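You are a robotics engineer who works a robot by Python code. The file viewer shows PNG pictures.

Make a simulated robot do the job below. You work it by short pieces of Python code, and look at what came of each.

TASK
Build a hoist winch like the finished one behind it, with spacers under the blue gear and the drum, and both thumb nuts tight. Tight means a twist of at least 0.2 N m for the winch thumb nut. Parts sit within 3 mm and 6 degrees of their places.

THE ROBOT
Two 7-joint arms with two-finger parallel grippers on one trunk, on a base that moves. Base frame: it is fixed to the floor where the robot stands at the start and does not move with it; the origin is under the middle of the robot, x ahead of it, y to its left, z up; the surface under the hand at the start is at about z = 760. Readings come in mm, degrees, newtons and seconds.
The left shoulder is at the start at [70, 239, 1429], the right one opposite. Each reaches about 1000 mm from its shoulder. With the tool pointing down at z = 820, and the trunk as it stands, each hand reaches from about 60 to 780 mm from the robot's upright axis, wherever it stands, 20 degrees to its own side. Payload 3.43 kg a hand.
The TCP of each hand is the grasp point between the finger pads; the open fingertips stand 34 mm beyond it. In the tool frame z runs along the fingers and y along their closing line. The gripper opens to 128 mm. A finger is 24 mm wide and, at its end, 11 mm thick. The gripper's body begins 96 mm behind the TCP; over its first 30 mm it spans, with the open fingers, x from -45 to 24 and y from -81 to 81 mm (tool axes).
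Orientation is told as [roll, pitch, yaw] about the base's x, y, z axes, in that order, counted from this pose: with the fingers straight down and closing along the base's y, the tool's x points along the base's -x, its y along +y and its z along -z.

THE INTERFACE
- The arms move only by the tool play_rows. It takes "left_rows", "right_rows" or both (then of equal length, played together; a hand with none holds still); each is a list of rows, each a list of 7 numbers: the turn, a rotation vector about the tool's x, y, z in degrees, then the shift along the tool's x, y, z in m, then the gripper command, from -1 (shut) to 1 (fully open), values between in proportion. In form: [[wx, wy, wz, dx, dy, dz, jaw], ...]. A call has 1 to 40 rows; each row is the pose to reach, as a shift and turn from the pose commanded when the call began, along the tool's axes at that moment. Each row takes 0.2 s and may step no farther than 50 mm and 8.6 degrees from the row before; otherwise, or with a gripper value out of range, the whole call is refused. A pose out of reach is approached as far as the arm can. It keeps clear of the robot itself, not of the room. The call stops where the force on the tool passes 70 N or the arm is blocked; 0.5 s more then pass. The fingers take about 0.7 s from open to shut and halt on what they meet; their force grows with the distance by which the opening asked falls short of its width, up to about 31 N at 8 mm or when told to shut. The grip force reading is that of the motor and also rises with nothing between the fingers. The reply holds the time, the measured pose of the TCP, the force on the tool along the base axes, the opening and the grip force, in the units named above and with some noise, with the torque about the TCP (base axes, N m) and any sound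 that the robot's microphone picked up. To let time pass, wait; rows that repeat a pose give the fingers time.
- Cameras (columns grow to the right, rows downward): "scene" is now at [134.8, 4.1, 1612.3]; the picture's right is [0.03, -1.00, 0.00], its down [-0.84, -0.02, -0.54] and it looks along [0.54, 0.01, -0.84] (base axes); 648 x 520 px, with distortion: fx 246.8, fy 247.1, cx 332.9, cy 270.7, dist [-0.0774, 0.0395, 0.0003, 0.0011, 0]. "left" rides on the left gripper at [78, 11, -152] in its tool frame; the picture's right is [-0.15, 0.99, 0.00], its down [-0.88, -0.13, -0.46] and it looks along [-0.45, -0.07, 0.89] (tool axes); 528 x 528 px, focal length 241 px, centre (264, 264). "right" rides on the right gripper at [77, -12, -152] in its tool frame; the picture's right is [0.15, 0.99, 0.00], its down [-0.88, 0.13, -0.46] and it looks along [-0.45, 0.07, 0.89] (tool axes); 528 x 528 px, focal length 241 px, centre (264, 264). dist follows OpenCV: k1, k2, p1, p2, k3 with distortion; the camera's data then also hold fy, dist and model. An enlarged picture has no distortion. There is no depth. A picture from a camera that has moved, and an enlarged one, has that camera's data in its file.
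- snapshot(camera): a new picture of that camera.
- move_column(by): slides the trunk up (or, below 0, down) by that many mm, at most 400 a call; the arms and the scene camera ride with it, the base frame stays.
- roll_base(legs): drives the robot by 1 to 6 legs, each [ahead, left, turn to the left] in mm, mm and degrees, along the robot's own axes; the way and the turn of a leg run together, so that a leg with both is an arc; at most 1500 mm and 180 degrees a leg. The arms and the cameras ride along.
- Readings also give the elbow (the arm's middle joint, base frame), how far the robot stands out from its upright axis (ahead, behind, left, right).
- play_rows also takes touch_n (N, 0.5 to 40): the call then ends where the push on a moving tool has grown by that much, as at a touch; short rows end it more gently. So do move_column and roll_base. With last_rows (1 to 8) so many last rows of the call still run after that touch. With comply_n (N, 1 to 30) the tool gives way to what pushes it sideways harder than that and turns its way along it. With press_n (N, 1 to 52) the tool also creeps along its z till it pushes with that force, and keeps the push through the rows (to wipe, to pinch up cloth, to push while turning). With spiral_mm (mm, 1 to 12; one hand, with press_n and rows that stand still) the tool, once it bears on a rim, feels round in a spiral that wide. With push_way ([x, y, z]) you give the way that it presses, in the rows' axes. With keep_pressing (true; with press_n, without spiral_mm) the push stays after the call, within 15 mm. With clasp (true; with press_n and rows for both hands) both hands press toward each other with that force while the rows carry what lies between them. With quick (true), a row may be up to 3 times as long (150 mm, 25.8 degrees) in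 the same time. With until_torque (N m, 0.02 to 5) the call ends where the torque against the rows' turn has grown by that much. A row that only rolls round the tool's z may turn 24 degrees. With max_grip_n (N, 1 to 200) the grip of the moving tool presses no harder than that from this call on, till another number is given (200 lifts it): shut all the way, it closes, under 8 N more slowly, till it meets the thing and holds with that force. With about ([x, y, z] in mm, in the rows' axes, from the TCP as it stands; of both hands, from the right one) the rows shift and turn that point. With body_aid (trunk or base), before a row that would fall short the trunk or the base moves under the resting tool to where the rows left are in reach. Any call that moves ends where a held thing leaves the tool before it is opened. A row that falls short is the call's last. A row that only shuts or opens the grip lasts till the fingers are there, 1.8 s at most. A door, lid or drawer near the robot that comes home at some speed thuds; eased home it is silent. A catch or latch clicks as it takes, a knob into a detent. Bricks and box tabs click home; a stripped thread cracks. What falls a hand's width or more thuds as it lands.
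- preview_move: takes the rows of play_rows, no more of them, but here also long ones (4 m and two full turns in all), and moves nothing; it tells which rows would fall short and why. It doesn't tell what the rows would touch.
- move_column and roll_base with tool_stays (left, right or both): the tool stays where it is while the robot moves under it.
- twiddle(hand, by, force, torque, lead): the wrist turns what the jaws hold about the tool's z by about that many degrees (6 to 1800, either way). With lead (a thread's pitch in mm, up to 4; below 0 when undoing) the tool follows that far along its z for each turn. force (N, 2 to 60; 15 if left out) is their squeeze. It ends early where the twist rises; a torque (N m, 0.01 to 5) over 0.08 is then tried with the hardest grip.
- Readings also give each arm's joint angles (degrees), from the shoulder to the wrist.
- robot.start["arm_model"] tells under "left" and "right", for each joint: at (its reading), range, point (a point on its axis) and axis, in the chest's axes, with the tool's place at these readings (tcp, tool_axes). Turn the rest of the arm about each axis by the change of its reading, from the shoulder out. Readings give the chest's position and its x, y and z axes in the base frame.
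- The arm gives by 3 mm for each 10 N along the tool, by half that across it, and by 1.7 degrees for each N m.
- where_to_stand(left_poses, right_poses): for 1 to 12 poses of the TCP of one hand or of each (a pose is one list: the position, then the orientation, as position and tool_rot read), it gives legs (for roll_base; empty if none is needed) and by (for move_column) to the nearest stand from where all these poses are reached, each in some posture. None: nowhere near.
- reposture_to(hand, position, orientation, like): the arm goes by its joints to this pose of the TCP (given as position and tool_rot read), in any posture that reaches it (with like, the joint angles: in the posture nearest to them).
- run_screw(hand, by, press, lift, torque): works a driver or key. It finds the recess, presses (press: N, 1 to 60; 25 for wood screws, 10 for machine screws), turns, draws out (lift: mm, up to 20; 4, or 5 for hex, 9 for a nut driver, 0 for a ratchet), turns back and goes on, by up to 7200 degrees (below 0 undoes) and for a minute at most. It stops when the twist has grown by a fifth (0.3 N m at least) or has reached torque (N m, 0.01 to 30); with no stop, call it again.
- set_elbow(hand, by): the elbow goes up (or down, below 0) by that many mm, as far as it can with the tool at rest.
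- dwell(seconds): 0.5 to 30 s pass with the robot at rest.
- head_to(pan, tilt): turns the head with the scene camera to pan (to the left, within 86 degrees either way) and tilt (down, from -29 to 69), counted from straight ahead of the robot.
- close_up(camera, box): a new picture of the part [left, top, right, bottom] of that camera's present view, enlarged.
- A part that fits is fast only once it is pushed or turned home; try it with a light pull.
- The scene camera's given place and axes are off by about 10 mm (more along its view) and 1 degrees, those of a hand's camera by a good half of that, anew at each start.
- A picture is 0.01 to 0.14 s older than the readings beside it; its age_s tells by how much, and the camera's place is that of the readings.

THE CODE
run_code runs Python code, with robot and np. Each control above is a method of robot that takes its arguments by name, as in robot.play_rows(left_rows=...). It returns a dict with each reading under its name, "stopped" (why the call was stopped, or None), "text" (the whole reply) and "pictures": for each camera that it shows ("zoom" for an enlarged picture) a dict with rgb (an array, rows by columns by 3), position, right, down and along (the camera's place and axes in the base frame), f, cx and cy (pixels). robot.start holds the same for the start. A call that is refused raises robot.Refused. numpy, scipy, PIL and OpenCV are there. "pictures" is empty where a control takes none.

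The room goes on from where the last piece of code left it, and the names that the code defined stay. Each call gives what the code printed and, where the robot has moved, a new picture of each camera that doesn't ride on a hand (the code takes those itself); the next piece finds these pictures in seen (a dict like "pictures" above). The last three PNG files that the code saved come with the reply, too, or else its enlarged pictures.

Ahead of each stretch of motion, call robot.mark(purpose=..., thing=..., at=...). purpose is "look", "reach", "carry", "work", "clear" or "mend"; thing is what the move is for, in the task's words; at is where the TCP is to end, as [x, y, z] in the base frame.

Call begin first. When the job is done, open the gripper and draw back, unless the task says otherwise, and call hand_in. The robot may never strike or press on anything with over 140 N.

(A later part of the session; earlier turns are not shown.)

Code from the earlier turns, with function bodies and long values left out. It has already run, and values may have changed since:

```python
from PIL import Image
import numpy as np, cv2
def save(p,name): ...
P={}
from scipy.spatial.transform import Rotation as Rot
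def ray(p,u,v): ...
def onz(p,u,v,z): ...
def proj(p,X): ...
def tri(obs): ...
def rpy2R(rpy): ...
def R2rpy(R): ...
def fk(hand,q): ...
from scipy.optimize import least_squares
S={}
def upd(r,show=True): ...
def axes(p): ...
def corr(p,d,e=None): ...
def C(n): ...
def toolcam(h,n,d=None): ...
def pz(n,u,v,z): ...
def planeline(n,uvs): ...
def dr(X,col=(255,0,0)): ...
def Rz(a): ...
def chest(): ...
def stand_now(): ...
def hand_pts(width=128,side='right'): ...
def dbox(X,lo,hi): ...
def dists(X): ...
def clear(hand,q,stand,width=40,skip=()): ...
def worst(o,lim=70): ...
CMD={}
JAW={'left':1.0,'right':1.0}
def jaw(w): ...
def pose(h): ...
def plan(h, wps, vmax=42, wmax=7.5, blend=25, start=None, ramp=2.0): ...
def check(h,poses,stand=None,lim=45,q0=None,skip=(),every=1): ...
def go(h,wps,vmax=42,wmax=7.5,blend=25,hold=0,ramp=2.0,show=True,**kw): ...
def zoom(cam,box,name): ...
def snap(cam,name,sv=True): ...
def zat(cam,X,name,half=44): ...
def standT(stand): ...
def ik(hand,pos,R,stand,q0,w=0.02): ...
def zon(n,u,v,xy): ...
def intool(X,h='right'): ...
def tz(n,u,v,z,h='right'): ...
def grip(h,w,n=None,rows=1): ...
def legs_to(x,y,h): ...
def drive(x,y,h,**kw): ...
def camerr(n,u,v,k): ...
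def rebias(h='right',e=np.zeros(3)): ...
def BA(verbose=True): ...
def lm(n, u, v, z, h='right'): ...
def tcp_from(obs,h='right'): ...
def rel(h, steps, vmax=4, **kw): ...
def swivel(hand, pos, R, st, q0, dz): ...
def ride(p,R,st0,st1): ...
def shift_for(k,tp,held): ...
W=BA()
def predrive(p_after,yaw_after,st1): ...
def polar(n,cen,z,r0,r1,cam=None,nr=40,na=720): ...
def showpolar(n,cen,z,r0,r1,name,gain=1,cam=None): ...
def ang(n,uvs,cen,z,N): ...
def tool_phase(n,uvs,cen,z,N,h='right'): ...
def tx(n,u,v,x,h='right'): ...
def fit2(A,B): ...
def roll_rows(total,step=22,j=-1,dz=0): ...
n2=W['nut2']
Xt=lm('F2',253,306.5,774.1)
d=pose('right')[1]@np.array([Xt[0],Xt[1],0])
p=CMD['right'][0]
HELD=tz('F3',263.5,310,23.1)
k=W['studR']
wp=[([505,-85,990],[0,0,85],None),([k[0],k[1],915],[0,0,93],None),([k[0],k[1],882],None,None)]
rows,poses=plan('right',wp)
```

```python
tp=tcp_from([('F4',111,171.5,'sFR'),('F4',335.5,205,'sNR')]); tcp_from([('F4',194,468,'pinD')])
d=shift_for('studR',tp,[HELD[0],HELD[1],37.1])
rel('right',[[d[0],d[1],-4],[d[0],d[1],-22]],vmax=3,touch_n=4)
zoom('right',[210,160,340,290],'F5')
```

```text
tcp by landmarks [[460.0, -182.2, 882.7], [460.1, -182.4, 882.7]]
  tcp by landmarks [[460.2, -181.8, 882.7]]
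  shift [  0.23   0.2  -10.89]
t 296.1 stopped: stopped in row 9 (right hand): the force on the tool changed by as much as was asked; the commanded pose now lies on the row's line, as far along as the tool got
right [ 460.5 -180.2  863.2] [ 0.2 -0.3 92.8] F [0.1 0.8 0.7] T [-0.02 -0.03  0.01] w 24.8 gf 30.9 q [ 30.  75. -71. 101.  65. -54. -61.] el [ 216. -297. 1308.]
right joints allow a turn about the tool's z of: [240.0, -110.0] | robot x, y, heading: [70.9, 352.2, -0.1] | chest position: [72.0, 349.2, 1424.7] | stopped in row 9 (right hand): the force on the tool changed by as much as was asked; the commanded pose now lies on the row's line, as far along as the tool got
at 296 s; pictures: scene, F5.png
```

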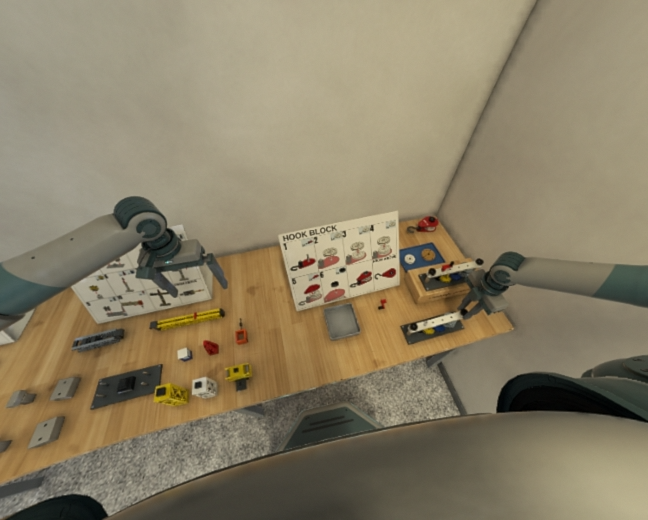

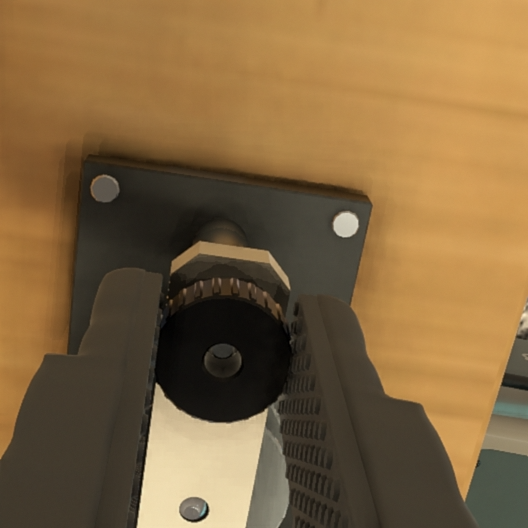

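```python
robot.mark(purpose='work',thing='second thumb nut',at=[k[0],k[1],860])
r=robot.play_rows(right_rows=[[0,0,0,0,0,0,-1]]+roll_rows(198),press_n=5,about=[float(HELD[0]),0,0],until_torque=0.2); upd(r,'right'); CMD.clear()
print(worst(clear('right',np.array(S['right_joint angles']),stand_now(),25)[0]))
assert r['stopped'] is None
r=robot.twiddle(hand='right',by=1800,force=15,torque=0.3,lead=1.0); upd(r,'right'); CMD.clear()
zoom('right',[195,160,335,300],'F6')
```

```text
t 299.3 stopped: None
right [ 460.2 -182.6  863.5] [ 3.000e-01  1.000e-01 -1.051e+02] F [-1.3  1.5  4. ] T [ 0.02 -0.02  0.02] w 24.8 gf 30.7 q [ 12.  72. -49. 101.  62. -60. 133.] el [ 191. -288. 1276.]
right joints allow a turn about the tool's z of: [40.0, -310.0] | robot x, y, heading: [70.8, 352.2, -0.1] | chest position: [70.7, 350.8, 1423.4]
{'model': (55, 'hand'), 'model2': (50, 'hand')}
t 363.2 stopped: None
right [ 460.5 -181.7  858.9] [-4.000e-01 -1.000e-01 -1.249e+02] F [-0.6 -0.2 -0.6] T [-0.02  0.    0.05] w 38.7 gf 0.1 q [ -6.  59. -16. 100.  55. -76. 142.] el [ 145. -254. 1196.]
robot x, y, heading: [70.9, 352.2, -0.1] | chest position: [71.3, 350.6, 1424.8] | fingers rolled: 1100.0 | strokes: 7
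at 363 s; pictures: scene, F6.png
```

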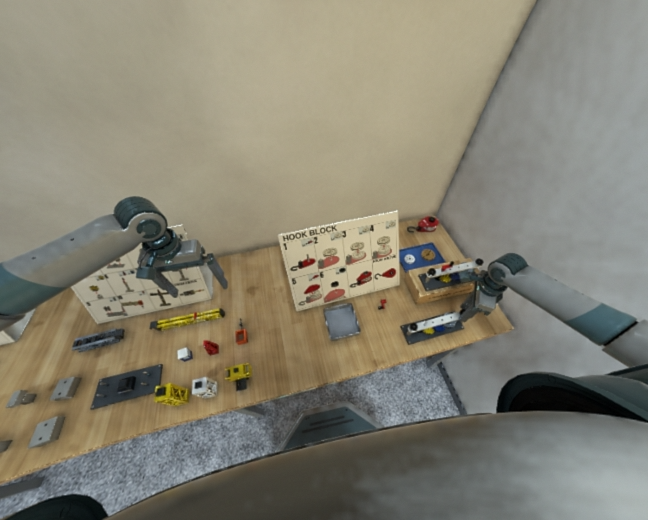

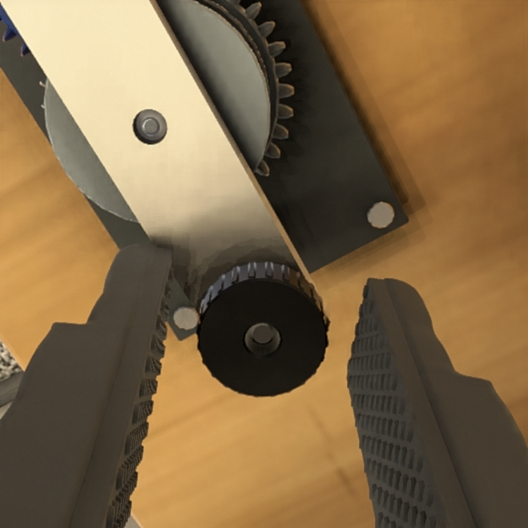

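```python
upd(robot.play_rows(right_rows=roll_rows(-264,22,jaw(38.7),dz=-1.0),max_grip_n=200),'right')
grip('right',None)
r=robot.play_rows(right_rows=roll_rows(280,8,dz=0.5),until_torque=0.2); upd(r,'right'); CMD.clear()
zoom('right',[215,190,315,290],'F7')
```

```text
t 366.2 stopped: None
right [ 460.7 -182.   859.3] [ 1.000e-01 -3.000e-01  1.392e+02] F [ 0.2 -0.2 -0.7] T [-0.04 -0.03  0.01] w 38.7 gf 0.0 q [  16.   73.  -54.  101.   63.  -59. -110.] el [ 197. -293. 1284.]
right joints allow a turn about the tool's z of: [360.0, -60.0] | robot x, y, heading: [70.9, 352.2, -0.1] | chest position: [71.6, 350.5, 1424.8]
t 366.7 stopped: None
right [ 460.8 -181.7  859.2] [ 1.000e-01 -3.000e-01  1.392e+02] F [ 0.2 -0.7  0.3] T [-0.08  0.02 -0.04] w 24.7 gf 31.8 q [  16.   73.  -54.  101.   63.  -59. -110.] el [ 196. -287. 1282.]
right joints allow a turn about the tool's z of: [360.0, -60.0] | robot x, y, heading: [70.9, 352.2, -0.1] | chest position: [71.6, 350.4, 1424.8]
t 374.0 stopped: stopped in row 21 (right hand): the torque grew by the amount asked; the commanded pose is now the measured one
right [ 460.9 -181.8  858.9] [  0.    0.3 -21.8] F [-0.1  0.9  0. ] T [ 0.05 -0.01 -0.19] w 24.7 gf 31.1 q [  2.  68. -33. 100.  60. -66.  46.] el [ 172. -279. 1249.]
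right joints allow a turn about the tool's z of: [270.0, -220.0] | robot x, y, heading: [70.8, 352.2, -0.1] | chest position: [71.6, 350.8, 1424.8] | stopped in row 21 (right hand): the torque grew by the amount asked; the commanded pose is now the measured one
at 374 s; pictures: scene, F7.png
```

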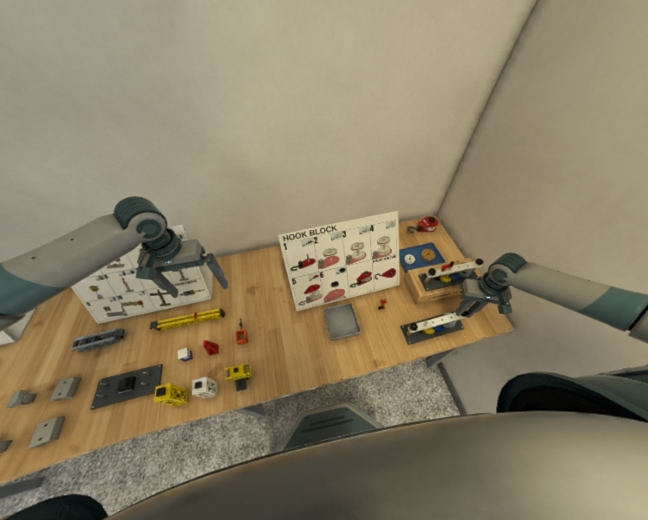

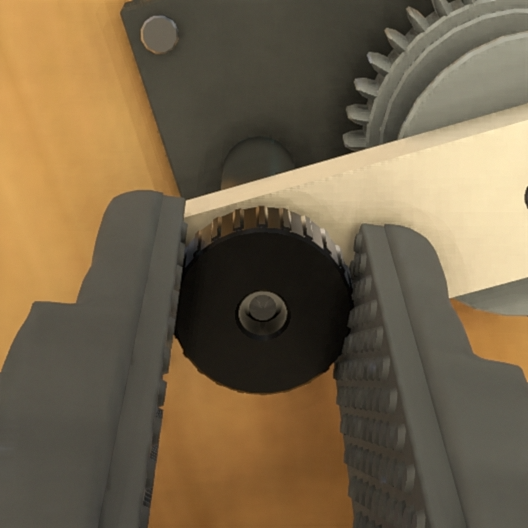

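```python
r=robot.play_rows(right_rows=roll_rows(15,2.5)+[[0,0,15,0,0,0,-1]]); upd(r,'right')
zoom('right',[215,190,315,290],'F8')
print('stud depth',tx('F7',263,306,0)[2]-tx('F7',263,313,0)[2])
```

```text
t 375.5 stopped: None
right [ 460.9 -181.9  858.9] [  0.3   0.4 -35.8] F [0.  1.8 0.5] T [ 0.07 -0.1   0.23] w 24.7 gf 31.3 q [  1.  67. -31. 100.  60. -67.  59.] el [ 166. -278. 1244.]
right joints allow a turn about the tool's z of: [260.0, -240.0] | robot x, y, heading: [70.9, 352.2, -0.1] | chest position: [71.5, 350.8, 1424.8]
stud depth 2.5651135392411675
at 376 s; pictures: scene, F8.png
```

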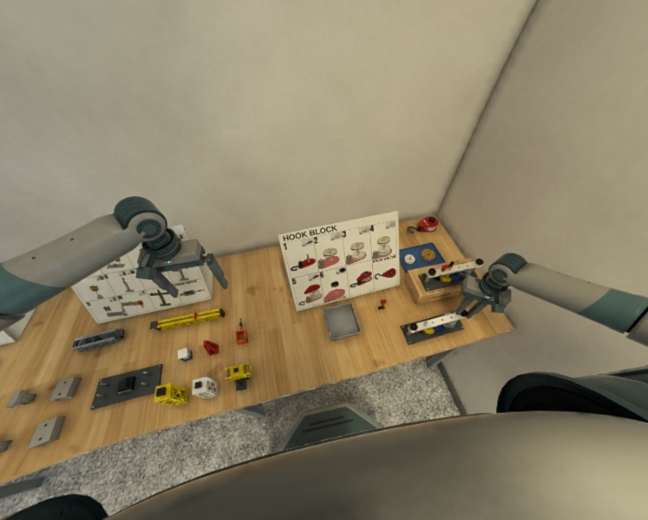

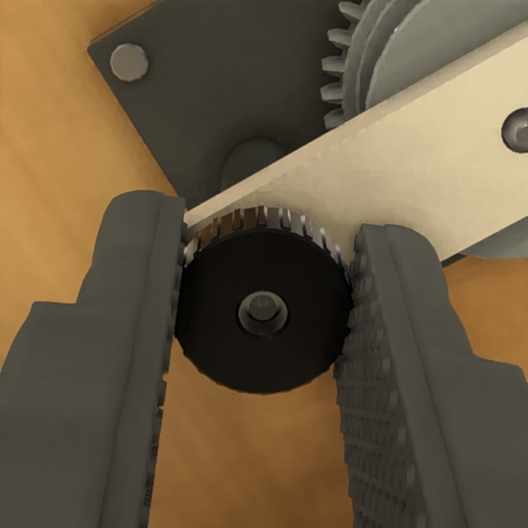

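```python
r=robot.play_rows(right_rows=roll_rows(18,2.5)+[[0,0,18,0,0,0,-1]]); upd(r,'right')
zoom('right',[215,190,315,290],'F9')
```

```text
t 377.5 stopped: None
right [ 460.8 -181.9  858.9] [  0.1   0.3 -53.8] F [ 0.6  0.9 -0.2] T [ 0.   -0.05  0.27] w 24.7 gf 30.9 q [ -1.  66. -28. 101.  59. -69.  76.] el [ 162. -272. 1233.]
right joints allow a turn about the tool's z of: [240.0, -250.0] | robot x, y, heading: [70.9, 352.2, -0.1] | chest position: [71.6, 350.7, 1424.8]
at 377 s; pictures: scene, F9.png
```

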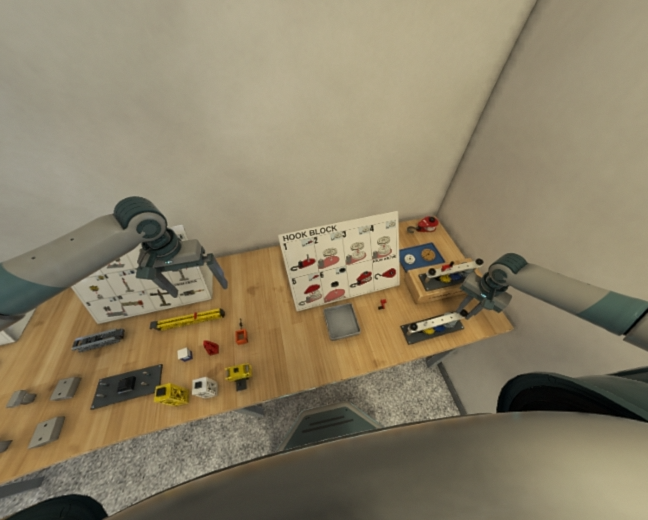

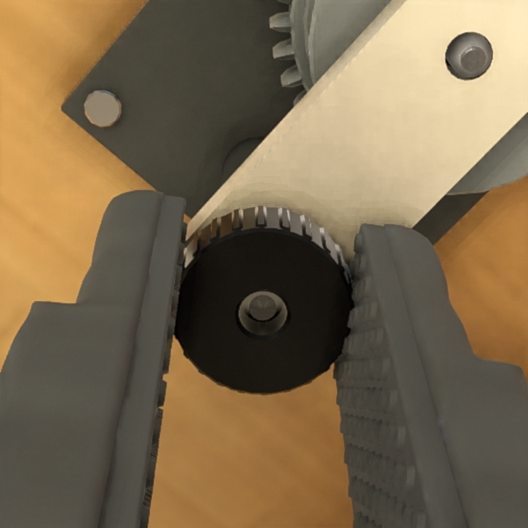

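```python
r=robot.play_rows(right_rows=roll_rows(14,2.5)+[[0,0,14,0,0,0,-1]]); upd(r,'right')
def cz(u,v,z): return pz('E4',u,v,z).round(1)
print('arm top corners',[cz(*uv,778) for uv in[(127,208),(419,267),(410,311),(121,253)]])
print('hub',[cz(*uv,769) for uv in[(146,71),(271,96),(251,226),(131,203)]])
print('knob',[cz(*uv,769) for uv in[(309,295),(404,312),(373,450),(285,436)]])
print('tri arm corners',tri([(C('E4'),121,253),(C('r4'),171,209)]),tri([(C('E4'),410,311),(C('r4'),343,236)]))
print('r4 bore',pz('r4',213.5,126,769).round(1))
```

```text
t 379.3 stopped: None
right [ 460.8 -181.6  858.9] [  0.    0.1 -67.9] F [-0.8  1.   0.9] T [0.   0.01 0.23] w 24.7 gf 31.4 q [ -2.  65. -25. 101.  58. -70.  90.] el [ 160. -271. 1228.]
right joints allow a turn about the tool's z of: [230.0, -270.0] | robot x, y, heading: [70.9, 352.2, -0.1] | chest position: [71.6, 350.8, 1424.8]
arm top corners [array([599.8,  62.8, 778. ]), array([565.6,  61.9, 778. ]), array([565.4,  66.7, 778. ]), array([599.7,  67.5, 778. ])]
hub [array([600.6,  48.5, 769. ]), array([585.9,  48. , 769. ]), array([585.4,  61.6, 769. ]), array([600. ,  62.1, 769. ])]
knob [array([576.9,  67.5, 769. ]), array([565.,  67., 769.]), array([564.8,  83.4, 769. ]), array([576.2,  84. , 769. ])]
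tri arm corners (array([599.8389552 ,  67.73261846, 771.59233759]), [0.3235148944199562, 0.3235148944200019]) (array([564.33028858,  66.95209474, 771.75468974]), [0.39043131169687023, 0.3904313116970829])
r4 bore [591.6  47.8 769. ]
at 379 s; pictures: scene
```

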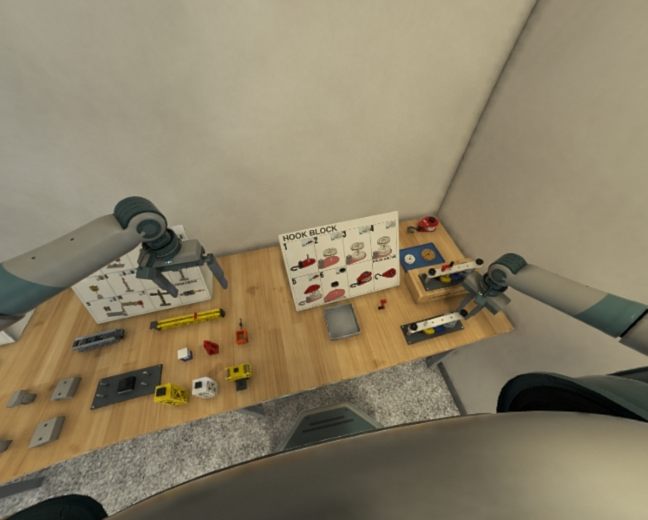

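```python
ts=[]
for i in range(6):
    r=robot.dwell(seconds=0.5); upd(r,False); ts.append(r['right_ft_torque'][2])
print(ts,np.mean(ts)); print([l for l in r['text'].split('\n') if 'mean' in l or 'sound' in l])
zoom('right',[215,190,315,290],'F10')
ims=[cv2.resize(np.asarray(P[n]['rgb']).astype(np.uint8)[195:265,165:365],None,fx=4,fy=3,interpolation=cv2.INTER_CUBIC) for n in('F7','F8','F9','F10')]
Image.fromarray(np.vstack(ims)).save('F11.png')
```

```text
[0.11, 0.07, 0.07, 0.09, 0.09, 0.09] 0.08666666666666666
['left_mean force: [0.07, 0.0, 0.02]', 'right_mean force: [0.65, 1.5, 0.39]']
at 382 s; pictures: scene, F10.png, F11.png
```

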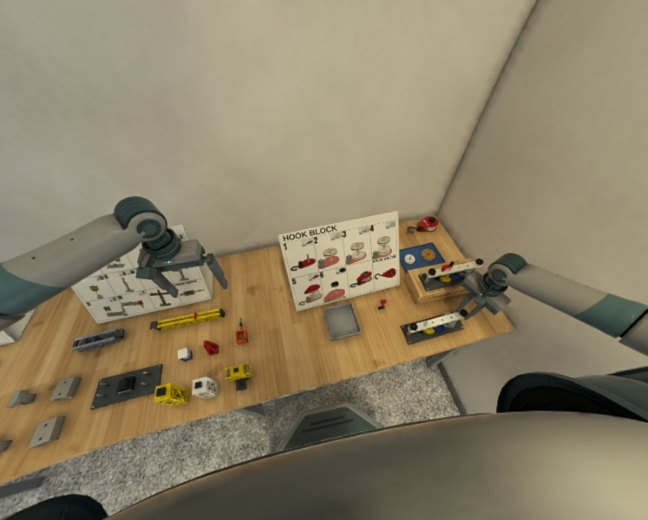

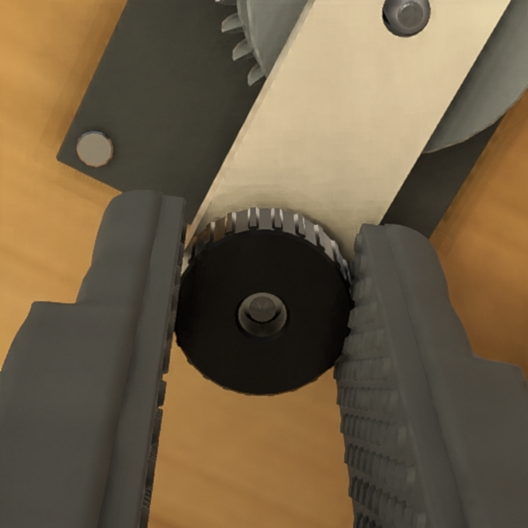

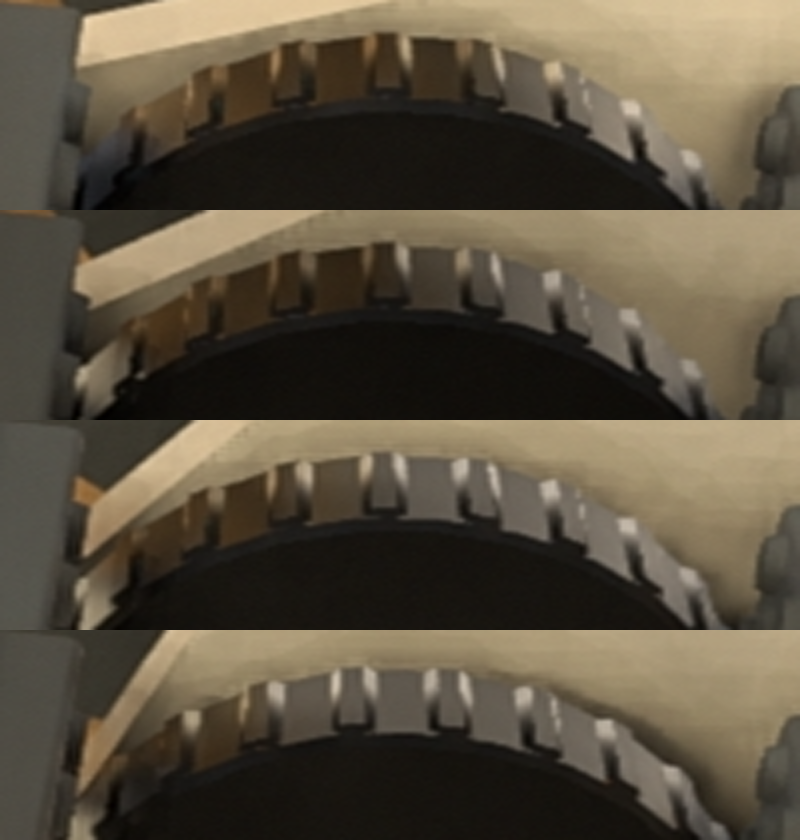

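```python
th_=np.radians(60); a_=np.array([-0.023,1,0]);a_/=np.linalg.norm(a_); w_=np.array([0,0,1.]); u_=np.cross(w_,a_)
b_=np.cos(th_)*w_+np.sin(th_)*a_; tx_=np.sin(th_)*w_-np.cos(th_)*a_
Rpick=np.c_[tx_,np.cross(-b_,tx_),-b_]
Ck0=np.c_[u_,a_,w_]; hub0=np.array([593.0,48.2,767.6])   # centre of the bore's mouth
Tpick=np.array([582.7,57,761.7])+12*tx_+34*b_; Tpick[0]=582.7-0.023*(Tpick[1]-64.5)
uf=(W['studR']-W['studL']);uf[2]=0;uf/=np.linalg.norm(uf); af=np.array([0,0,1.]); Ck1=np.c_[uf,af,np.cross(af,uf)]
Rplace=Ck1@Ck0.T@Rpick; hub_t=Rpick.T@(hub0-Tpick); Tplace=np.array([W['pinP'][0],W['pinP'][1],830])-Rplace@hub_t
print(np.linalg.det(Ck0),np.linalg.det(Ck1),Tpick.round(1),R2rpy(Rpick).round(1),hub_t.round(1),Tplace.round(1),R2rpy(Rplace).round(1))
p=pose('right')[0]; JAW['right']=jaw(44)
Rmid=Rot.from_euler('x',-12,degrees=True).as_matrix()@rpy2R([0,0,20])
wpA=[([p[0],p[1],915],None,None),([500,-20,935],Rmid,48),(Tpick+[-10,15,75],Rpick,50),(Tpick+[0,5,28],None,None)]
rows,poses=plan('right',wpA+[(Tpick,None,None)]); print(len(rows)); qa=check('right',poses,lim=70); print(robot.preview_move(right_rows=rows)['text'])
wpB=[(Tpick+[-5,0,50],None,None),((Tpick+Tplace)/2+[0,0,110],Rot.from_matrix([Rpick,Rplace]).mean().as_matrix(),None),(Tplace+[0,0,60],Rplace,None),(Tplace,None,None)]
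rows2,poses2=plan('right',wpB,start=(Tpick,Rpick)); print(len(rows2)); check('right',poses2,q0=qa,lim=70)
JAW['right']=-1
```

```text
-1.0000000000000002 -0.9999999999999999 [582.3  80.4 789.1] [-0.  60.  91.3] [-2.4 -9.9 38.9] [474.8 -43.2 862.5] [   0.  -30. -177.]
29
check: ik err 0.0 q [  52.    9. -118.   59.   47. -104.  -15.] el [ 471.   76. 1150.] {'poster': (18, 'hand', (582, 80, 789)), 'model': (54, 'hand', (461, -182, 869)), 'model2': (54, 'hand', (461, -182, 869)), 'bench': (3, 'hand', (582, 80, 789))}
every row is in reach
21
check: ik err 0.0 q [  66.   51. -115.   89.   94.  -72. -145.] el [ 408. -202. 1298.] {'poster': (24, 'hand', (581, 80, 799)), 'model': (68, 'hand', (475, -43, 862)), 'model2': (24, 'hand', (475, -43, 862)), 'bench': (13, 'hand', (581, 80, 799))}
at 382 s; pictures: scene
```

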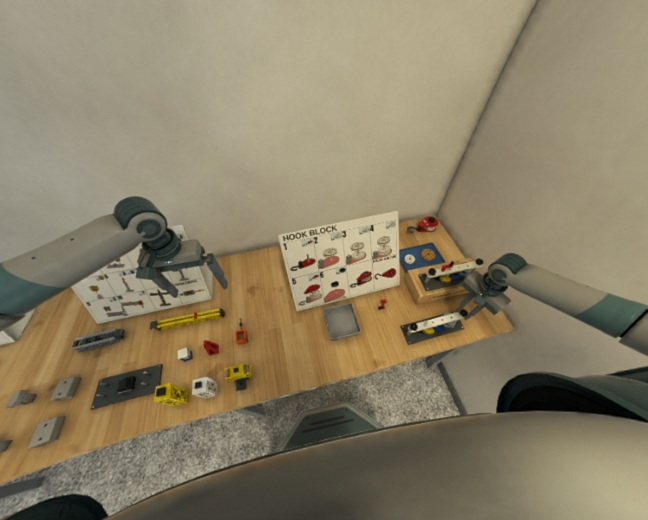

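```python
robot.mark(purpose='clear',thing='second thumb nut',at=[461,-182,915])
grip('right',44); CMD.clear()
robot.mark(purpose='reach',thing='crank',at=[float(x) for x in Tpick])
p=pose('right')[0]
wpA[0]=([p[0],p[1],915],None,None)
go('right',wpA,hold=1)
print(worst(clear('right',np.array(S['right_joint angles']),stand_now(),50)[0]))
zat('right',[582,65,768],'G1',50)
zat('scene',[582,110,790],'G2',50)
```

```text
t 383.1 stopped: None
right [ 459.6 -183.   859.3] [ -0.2   0.1 -68.1] F [ 0.4  0.  -0.5] T [0.   0.02 0.01] w 43.4 gf 0.1 q [ -2.  64. -25. 101.  58. -70.  90.] el [ 158. -272. 1227.]
right joints allow a turn about the tool's z of: [230.0, -270.0] | robot x, y, heading: [70.9, 352.2, -0.1] | chest position: [71.5, 350.4, 1424.8]
t 390.3 stopped: None
right [584.6  86.7 818.4] [-0.1 59.8 91.3] F [ 0.5 -0.4  0.5] T [-0.02  0.01  0.  ] w 50.2 gf 0.0 q [  59.    8. -125.   66.   56. -103.  -10.] el [ 494.   72. 1185.]
right joints allow a turn about the tool's z of: [190.0, -160.0] | robot x, y, heading: [70.9, 352.2, -0.1] | chest position: [73.9, 351.8, 1424.6]
  miss [2.3 1.3 1.3]
{'poster': (28, 'hand'), 'bench': (37, 'hand')}
G1 predicted [265.1 262.7]
G2 predicted [322.9 258. ]
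at 390 s; pictures: scene, G1.png, G2.png
```

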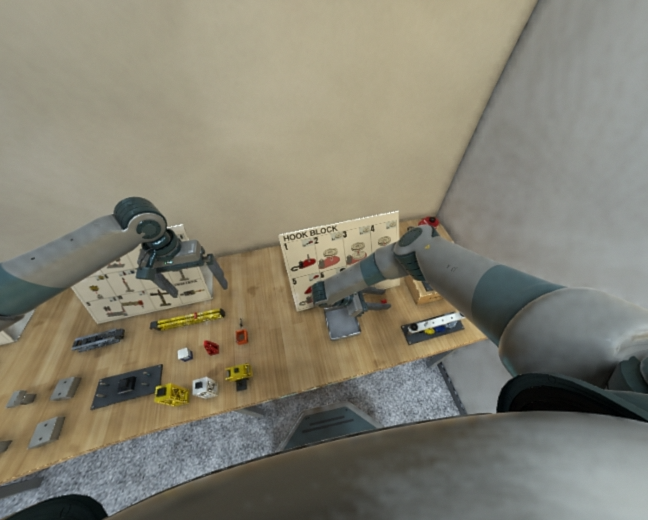

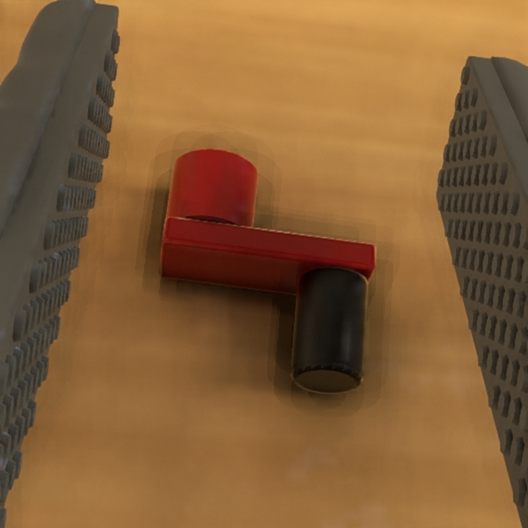

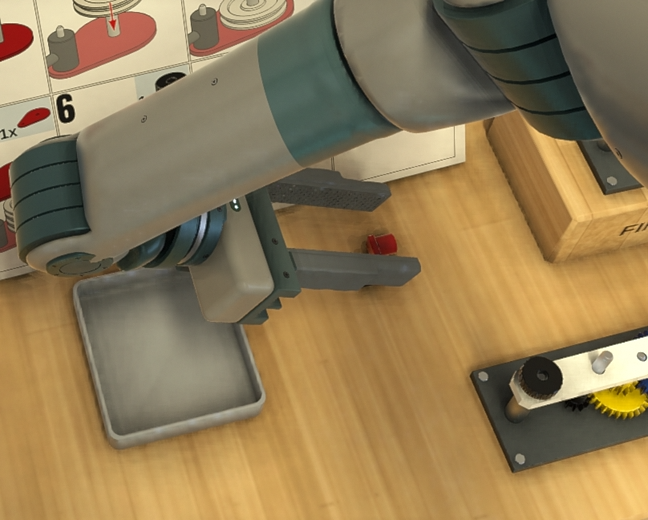

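```python
cor={'A':[('E4',127,208),('G1',169,218),('r4',171,194)],'B':[('E4',121,253),('G1',165,240),('r4',171,209)],'C':[('E4',410,311),('G1',375,269),('r4',343,236)],'D':[('E4',419,267),('G1',376,245),('r4',343,219)]}
CC={}
for k_,o in cor.items():
    X,e=tri([(C(n),u,v) for n,u,v in o]); CC[k_]=X; print(k_,X.round(1),np.round(e,1))
def py(n,u,v,y):
    o,d=ray(C(n),u,v); return o+d*(y-o[1])/d[1]
print('low corner',py('G1',160,275,CC['B'][1]).round(1),'knob top',py('G1',328,380,CC['C'][1]+17).round(1),pz('G1',328,380,767.3).round(1))
print('bore',py('r4',213.5,126,CC['A'][1]-14).round(1),'hub rim',py('r4',174,125,48).round(1),py('r4',255,128,48).round(1))
print('tray rim',tri([(C('k6'),325,378),(C('b2'),396,283)]))
```

```text
A [599.2  62.8 773.6] [0.9 0.3 0.8]
B [599.3  67.1 773.2] [0.8 0.5 0.5]
C [564.2  66.5 772.9] [0.7 0.4 0.5]
D [564.2  61.9 773.2] [0.8 0.3 0.7]
low corner [599.3  67.1 762.4] knob top [569.3  83.5 764.8] [569.7  84.7 767.3]
bore [592.3  48.8 767.3] hub rim [598.5  48.  771.1] [584.2  48.  766.5]
tray rim (array([604.79813789, 183.47460204, 779.6934182 ]), [0.24719301628187798, 0.24719301628184898])
at 390 s; pictures: none, as the robot has not moved
```

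```python
Rt=pose('right')[1]
mid=Rt@(lm('G1',165,240,773.3)+lm('G1',375,269,773))/2
d=mid+np.array([-0.3,13.3,15.8]); print(d)
rel('right',[[d[0],d[1],-12],[d[0],d[1],d[2]+0.3]],vmax=5,touch_n=4)
grip('right',None,28)
zoom('right',[212,185,322,295],'G3')
```

```text
[ -2.02826751  -6.69861288 -29.45      ]
t 392.3 stopped: None
right [582.3  79.7 788.7] [ 0.  59.9 91.2] F [-0.1  0.  -0.8] T [ 0.   -0.02 -0.01] w 50.2 gf 0.0 q [  56.    7. -126.   60.   55. -100.  -12.] el [ 482.   85. 1167.]
right joints allow a turn about the tool's z of: [230.0, -160.0] | robot x, y, heading: [70.9, 352.2, -0.1] | chest position: [73.9, 351.8, 1424.6]
  miss [2.  1.  0.8]
t 392.9 stopped: None
right [582.   79.9 788.8] [ 0.2 60.  91.4] F [-0.1 -0.9  0.2] T [ 0.01 -0.01  0.01] w 34.5 gf 31.5 q [  56.    7. -126.   60.   55. -100.  -12.] el [ 482.   85. 1167.]
right joints allow a turn about the tool's z of: [230.0, -160.0] | robot x, y, heading: [70.9, 352.2, -0.1] | chest position: [73.9, 351.8, 1424.6]
at 393 s; pictures: scene, G3.png
```

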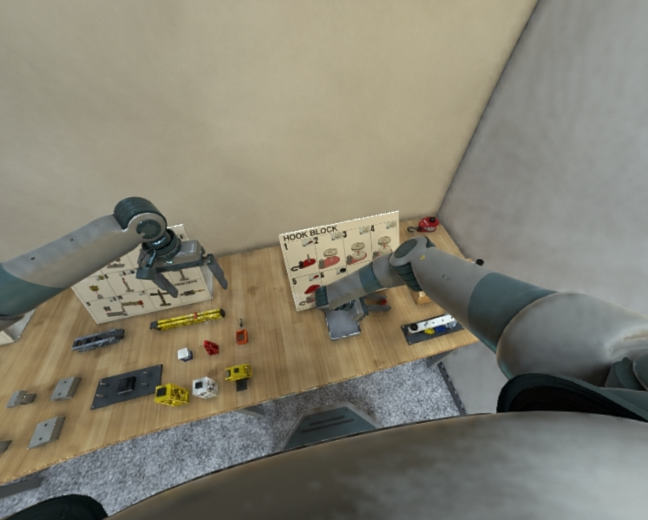

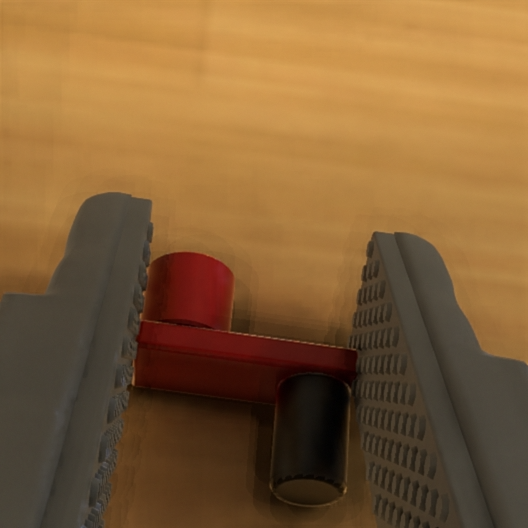

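```python
# crank frame: origin at the bore's mouth, columns u (to knob), a (axis), n = u x a
def crank_pts(m):
    u0,u1,a0,a1,hw,uk,ak,rh=m
    return {'A':[u0,a0,-hw],'B':[u0,a1,-hw],'C':[u1,a1,-hw],'D':[u1,a0,-hw],'Bl':[u0,a1,hw],'K':[uk,ak,0],'O':[0,0,0],'Ht':[0,0,-rh]}
ob=[(k_,n,u,v) for k_,o in cor.items() for n,u,v in o]+[('Bl','G1',160,275),('K','G1',328,380),('O','r4',213.5,126),('Ht','G1',213,149),('Ht','E4',209,81),('Ht','r4',214,140)]
R0c=np.c_[u_,a_,np.cross(u_,a_)]
def f(x):
    Rc=Rot.from_rotvec(x[3:6],degrees=True).as_matrix()@R0c; pts=crank_pts(x[6:14]); sh={'E4':np.zeros(3),'G1':x[14:17],'r4':x[17:20]}
    return np.r_[np.concatenate([proj(C(n),x[:3]+sh[n]+Rc@np.array(pts[k_]))-[u,v] for k_,n,u,v in ob])/1.5,x[14:20]/0.9,(x[6:14]-[-7,28,14,19,6,22.4,36,7.3])/0.7]
s=least_squares(f,np.r_[592.3,48.5,767.4,0,0,0,-7,28,14,19,6,22.4,36,7.3,np.zeros(6)],loss='soft_l1'); print(s.x.round(1),s.cost); CM=s.x[6:14]
Rc_w=Rot.from_rotvec(s.x[3:6],degrees=True).as_matrix()@R0c
Rt=pose('right')[1]; Rc_t0=Rt.T@Rc_w; o_t0=Rt.T@(s.x[:3]-pose('right')[0]); print('expected',o_t0.round(1))
ob2=[('A',142,321),('B',138,344),('D',358,350),('C',356,374),('Bl',133,385),('K',309,491),('Ht',190,252)]
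def fit_crank(n,ob2):
    def g(x):
        Rc=Rot.from_rotvec(x[3:6],degrees=True).as_matrix()@Rc_t0; pts=crank_pts(CM)
        return np.r_[np.concatenate([proj(toolcam('right',n),x[:3]+Rc@np.array(pts[k_]))-[u,v] for k_,u,v in ob2])/1.5,(x[:3]-o_t0)/1.0,x[3:6]/2.0]
    s2=least_squares(g,np.r_[o_t0,0,0,0],loss='soft_l1'); print(s2.x.round(1),s2.fun.round(1)); return s2.x[:3],Rot.from_rotvec(s2.x[3:6],degrees=True).as_matrix()@Rc_t0
o_t,Rc_t=fit_crank('G3',ob2); print('axis in tool',Rc_t[:,1].round(3),'u',Rc_t[:,0].round(3))
```

```text
[ 5.933e+02  4.830e+01  7.683e+02 -1.900e+00 -8.000e-01 -1.000e-01
 -7.100e+00  2.800e+01  1.410e+01  1.880e+01  6.100e+00  2.220e+01
  3.680e+01  6.700e+00 -7.000e-01 -1.000e-01  2.000e-01 -1.300e+00
  1.000e-01 -6.000e-01] 18.124178943760366
expected [ -1.9 -10.7  37.8]
[ -1.9 -10.6  37.7   0.7   0.5  -0.1] [-0.9 -0.3 -0.5  0.8 -0.4  0.   0.6  0.4 -0.3 -0.8  0.4 -1.2  2.3  0.8
 -0.   0.1 -0.1  0.3  0.2 -0. ]
axis in tool [-0.535  0.011 -0.845] u [-0.011  1.     0.02 ]
at 393 s; pictures: none, as the robot has not moved
```

```python
Cw=np.c_[uf,af,np.cross(uf,af)]
Rplace=Cw@Rc_t.T; Rplace=Rot.from_rotvec(uf*0,degrees=True).as_matrix()@Rplace
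shaft=np.array([W['pinP'][0],W['pinP'][1],843.2])
Thov=shaft+[0,0,12]-Rplace@o_t; print(Thov.round(1),R2rpy(Rplace).round(1))
p=pose('right')[0]; CMD.clear()
robot.mark(purpose='carry',thing='crank',at=[float(x) for x in Thov-[0,0,25]])
wpB=[(p+[-8,0,55],None,None),([520,30,930],Rot.from_matrix([Rpick,Rplace]).mean().as_matrix(),None),(Thov+[0,0,35],Rplace,None),(Thov,None,None)]
rows,poses=plan('right',wpB); check('right',poses,lim=60); pr=robot.preview_move(right_rows=rows)['text']; print(pr)
print('lowest mouth z near the winch',min((pp_+R_@o_t)[2] for pp_,R_,w in poses if (pp_+R_@o_t)[0]<490))
assert pr.startswith('every')
go('right',wpB,hold=1)
snap('right','G4'); zoom('right',[212,175,332,295],'G5'); print(proj(C('G5'),shaft))
```

```text
[475.2 -43.1 886.2] [   0.7  -32.4 -176.3]
check: ik err 0.0 q [  73.   49. -122.   90.   98.  -72. -146.] el [ 426. -196. 1324.] {'poster': (24, 'hand', (581, 80, 799)), 'model2': (30, 'hand', (475, -43, 886)), 'bench': (13, 'hand', (581, 80, 799))}
every row is in reach
lowest mouth z near the winch 855.2
t 398.2 stopped: None
right [475.7 -43.1 885.4] [   0.9  -32.2 -176.4] F [-0.3  1.1  0.1] T [-0.02  0.02 -0.01] w 34.5 gf 31.3 q [  74.   50. -122.   91.   98.  -72. -146.] el [ 422. -199. 1326.]
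right joints allow a turn about the tool's z of: [320.0, -20.0] | robot x, y, heading: [70.9, 352.2, -0.1] | chest position: [73.4, 350.8, 1425.4]
  miss [ 0.5 -0.  -0.8]
[170.26675754 248.4178145 ]
at 398 s; pictures: scene, G4.png, G5.png
```

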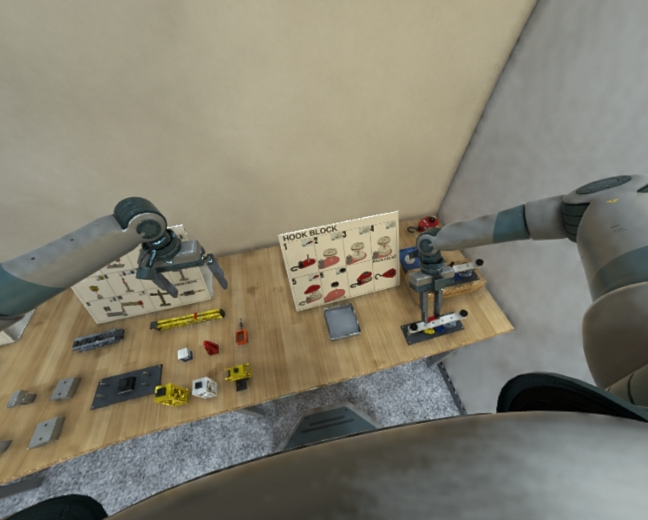

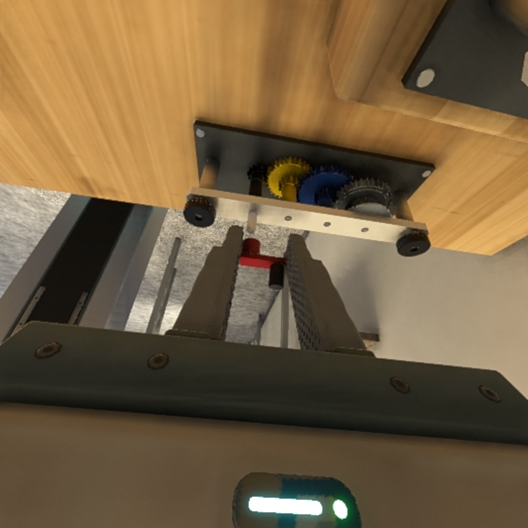

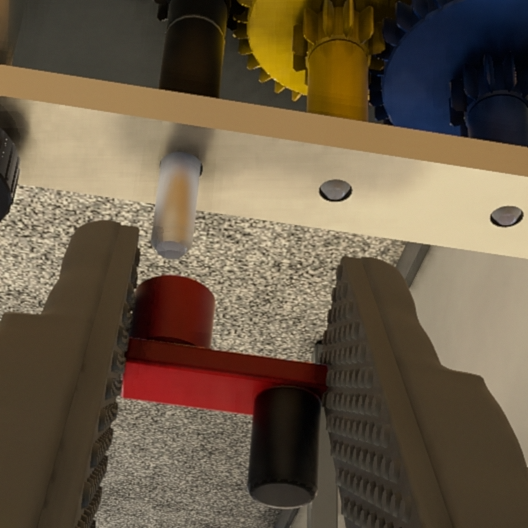

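```python
zoom('right',[160,100,260,240],'G6'); zoom('right',[350,140,460,270],'G7'); zoom('right',[385,35,473,123],'G8')
for n,k_ in(('G6','sFL'),('G7','sFR'),('G7','pinD'),('G8','mNL')): print(k_,proj(C(n),W[k_]))
```

```text
sFL [226.1311515  127.09865868]
sFR [347.39249554 135.57149586]
pinD [100.08039537 367.89963803]
mNL [232.61034946 267.92205743]
at 398 s; pictures: G6.png, G7.png, G8.png
```

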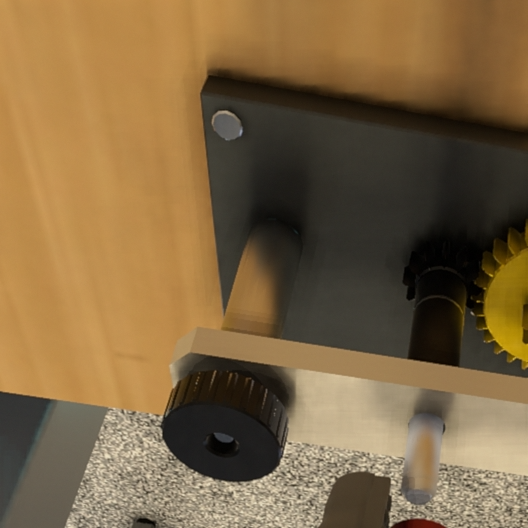

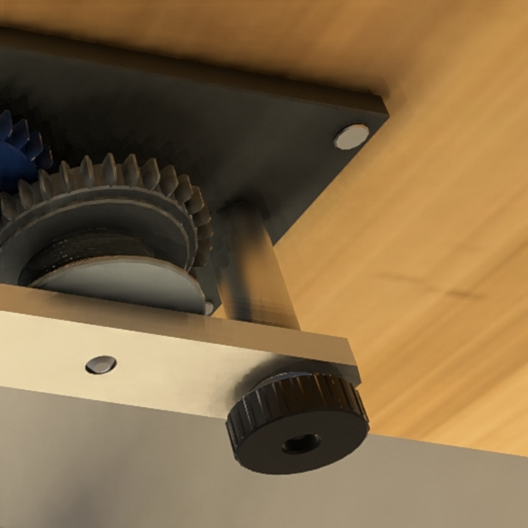

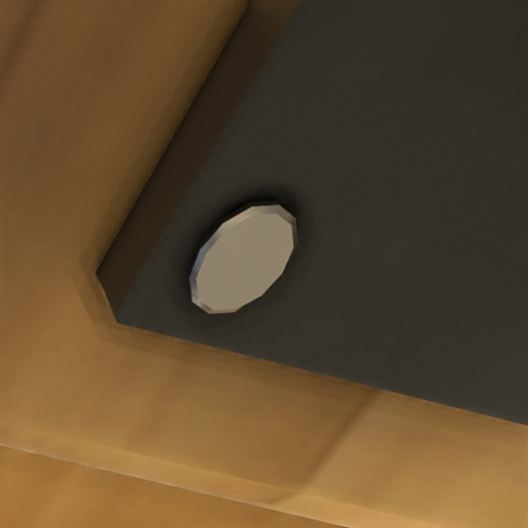

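```python
def pnp(obs,h='right'):
    p0,R0_=P[obs[0][0]]['tool']
    def g(x):
        R=Rot.from_rotvec(x[3:],degrees=True).as_matrix()@R0_; p=p0+x[:3]
        return np.r_[np.concatenate([(proj(toolcam(h,n),R.T@(np.array(X)-p))-[u,v])/sg for n,u,v,X,sg in obs]),x[:3]/0.9,x[3:]/0.15]
    s=least_squares(g,np.zeros(6)); print('pnp',s.x.round(2),s.fun[:-6].round(1)); return p0+s.x[:3],Rot.from_rotvec(s.x[3:],degrees=True).as_matrix()@R0_
hole=lambda k:np.r_[W[k][:2],822.2]
ob=[('G6',227,125,W['sFL'],1.5),('G7',351.5,137,W['sFR'],1.5),('G8',244,259.5,W['mNL'],4),('G5',335.5,190,hole('pinY'),2),('G5',507,216,hole('pinB'),2),('G7',101,364.5,hole('pinD'),2),('G5',171.5,248,shaft,2)]
pT,RT=pnp(ob)
o_t,Rc_t=fit_crank('G5',[('A',129,338),('B',126,361),('D',327,365),('C',326,387),('Bl',123,397),('K',281,495),('Ht',175,276)])
mouth=pT+RT@o_t; print('mouth',mouth.round(2),'shaft',shaft.round(2),'axis',(RT@Rc_t[:,1]).round(3),'arm',(RT@Rc_t[:,0]).round(3),uf.round(3))
```

```text
pnp [-1.33 -1.41 -0.45  0.03 -0.08 -0.01] [ 0.2  0.1 -0.1 -0.5  0.1  1.1 -0.1 -0.2  0.2 -0.4  0.3 -0.3 -0.   0.1]
[ -2.  -10.5  38.   -0.2   0.9  -0.6] [-0.6  0.3 -0.8  0.1  0.   0.1  0.2  0.6 -0.9 -0.6  0.9 -1.4  1.5  0.3
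 -0.2  0.1  0.1 -0.1  0.5 -0.3]
mouth [451.79 -35.96 853.74] shaft [452.78 -34.37 843.2 ] axis [-0.013  0.009  1.   ] arm [ 0.066 -0.998  0.01 ] [ 0.052 -0.999  0.   ]
at 398 s; pictures: none, as the robot has not moved
```

```python
d=shaft-mouth
rel('right',[[d[0]*0.9,d[1]*0.85,-4],[d[0]*0.9,d[1]*0.85,-27]],vmax=3,touch_n=6)
zoom('right',[212,175,332,295],'G9')
```

```text
t 401.3 stopped: stopped in row 11 (right hand): the force on the tool changed by as much as was asked; the commanded pose now lies on the row's line, as far along as the tool got
right [475.1 -41.1 861.7] [   0.6  -32.6 -176.3] F [-1.  -0.7  0.5] T [ 0.05  0.17 -0.01] w 34.5 gf 31.5 q [  71.   48. -121.   87.   98.  -71. -147.] el [ 423. -189. 1304.]
right joints allow a turn about the tool's z of: [320.0, -20.0] | robot x, y, heading: [70.9, 352.2, -0.1] | chest position: [73.2, 350.8, 1425.4] | heard: snap | stopped in row 11 (right hand): the force on the tool changed by as much as was asked; the commanded pose now lies on the row's line, as far along as the tool got
at 401 s; pictures: scene, G9.png
```

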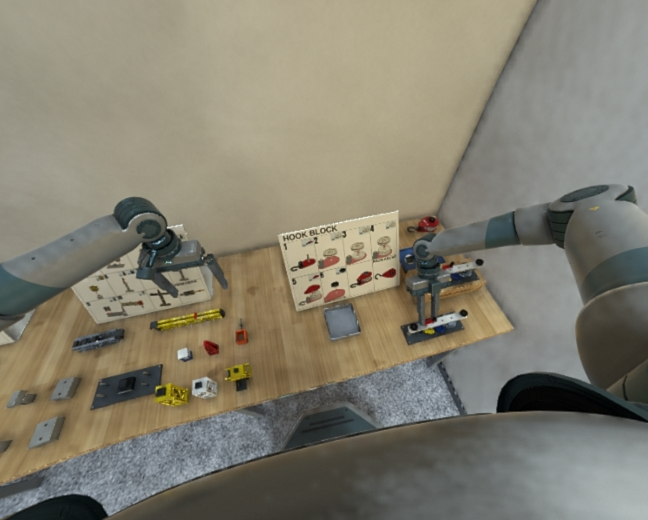

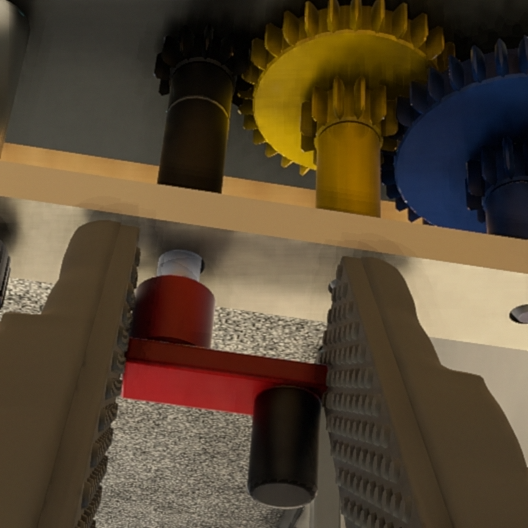

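```python
robot.mark(purpose='clear',thing='crank',at=[520,40,1020])
grip('right',43); CMD.clear()
p,R=pose('right')
wp=[(p+[8,0,55],None,None),([500,30,990],[0,-10,150],80),([505,70,1010],[0,0,125],100)]
rows,poses=plan('right',wp); check('right',poses,lim=60); pr=robot.preview_move(right_rows=rows)['text']; print(pr); assert pr.startswith('every')
go('right',wp)
zoom('scene',[385,250,495,355],'H1'); zat('scene',[455,-86,810],'H2',34); snap('right','H3')
```

```text
t 401.8 stopped: None
right [475.5 -42.3 861.4] [   0.8  -32.3 -176.3] F [-0.4  0.5 -0.1] T [0.02 0.04 0.04] w 43.7 gf 0.1 q [  71.   48. -121.   88.   98.  -71. -147.] el [ 420. -190. 1306.]
right joints allow a turn about the tool's z of: [320.0, -20.0] | robot x, y, heading: [70.9, 352.2, -0.1] | chest position: [73.5, 350.9, 1425.4]
check: ik err 0.0 q [  81.   56. -113.  127.   67.  -70.  -48.] el [ 404. -226. 1374.] {'model2': (22, 'hand', (477, -42, 871))}
every row is in reach
t 405.4 stopped: None
right [ 505.8   70.7 1009.4] [ -0.4   0.  124.6] F [-0.5  0.8 -0.3] T [-0.01  0.01  0.  ] w 99.6 gf 0.0 q [  82.   56. -114.  127.   67.  -69.  -48.] el [ 398. -226. 1378.]
right joints allow a turn about the tool's z of: [230.0, -130.0] | robot x, y, heading: [70.9, 352.2, -0.1] | chest position: [73.1, 351.1, 1425.6]
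  miss [ 0.8  0.7 -0.6]
H2 predicted [321.1 255.6]
at 405 s; pictures: scene, H1.png, H2.png, H3.png
```

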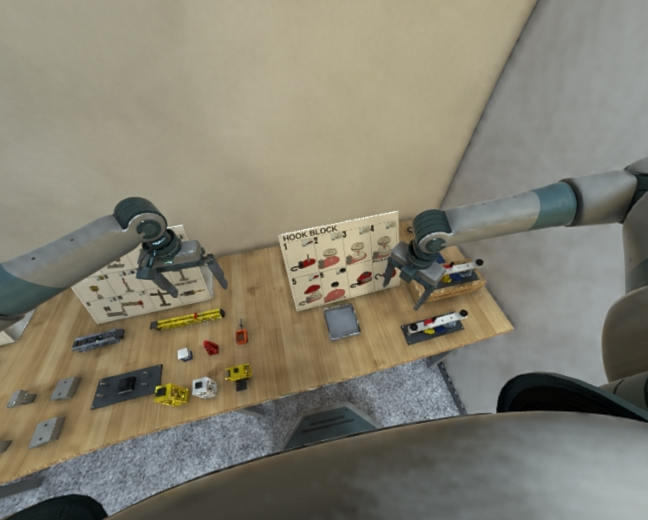

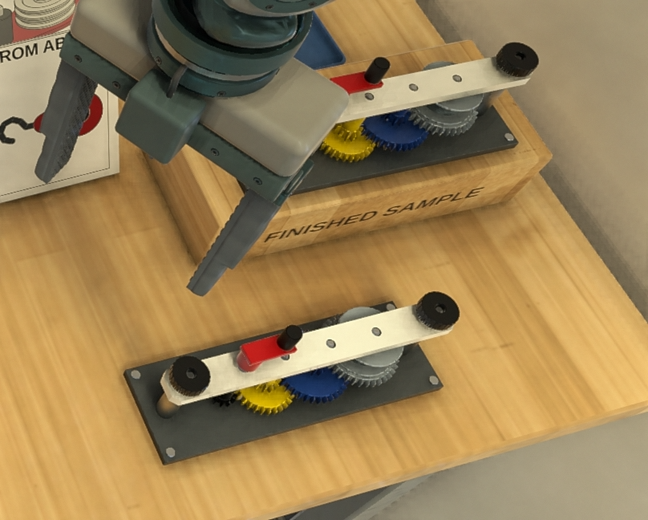

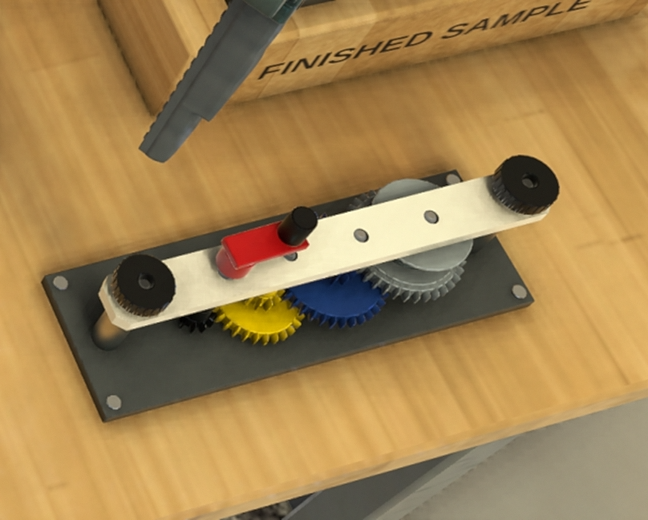

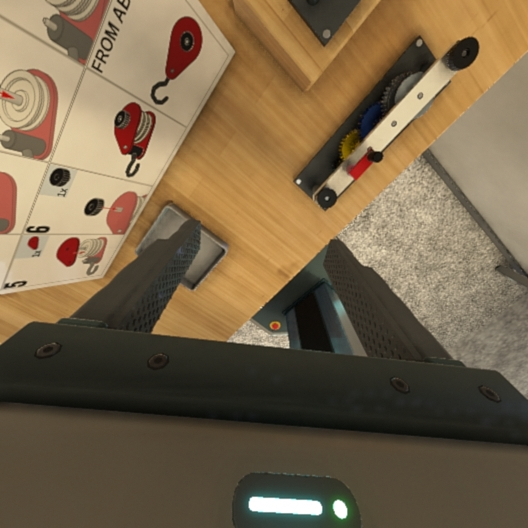

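```python
zoom('right',[285,110,405,230],'H4'); zoom('right',[375,20,495,140],'H5')
print('knob',proj(C('H4'),[454,-56.6,866]),'nutL',proj(C('H4'),np.r_[W['studL'][:2],836]),'nutR',proj(C('H5'),np.r_[W['studR'][:2],836]))
print('scene: knob',proj(C('H2'),[454,-56.6,866]),'nutL',proj(C('H2'),np.r_[W['studL'][:2],836]),'nutR',proj(C('H2'),np.r_[W['studR'][:2],836]),'sNL',proj(C('H2'),W['sNL']))
zoom('scene',[265,195,525,365],'H6')
```

```text
knob [409.73809903 208.17915462] nutL [186.69415375 390.09682571] nutR [397.37984991 146.61778585]
scene: knob [304.83408042 220.05574714] nutL [146.78626    283.91678262] nutR [530.74795681 182.44083485] sNL [114.47965803 403.87888215]
at 405 s; pictures: H4.png, H5.png, H6.png
```

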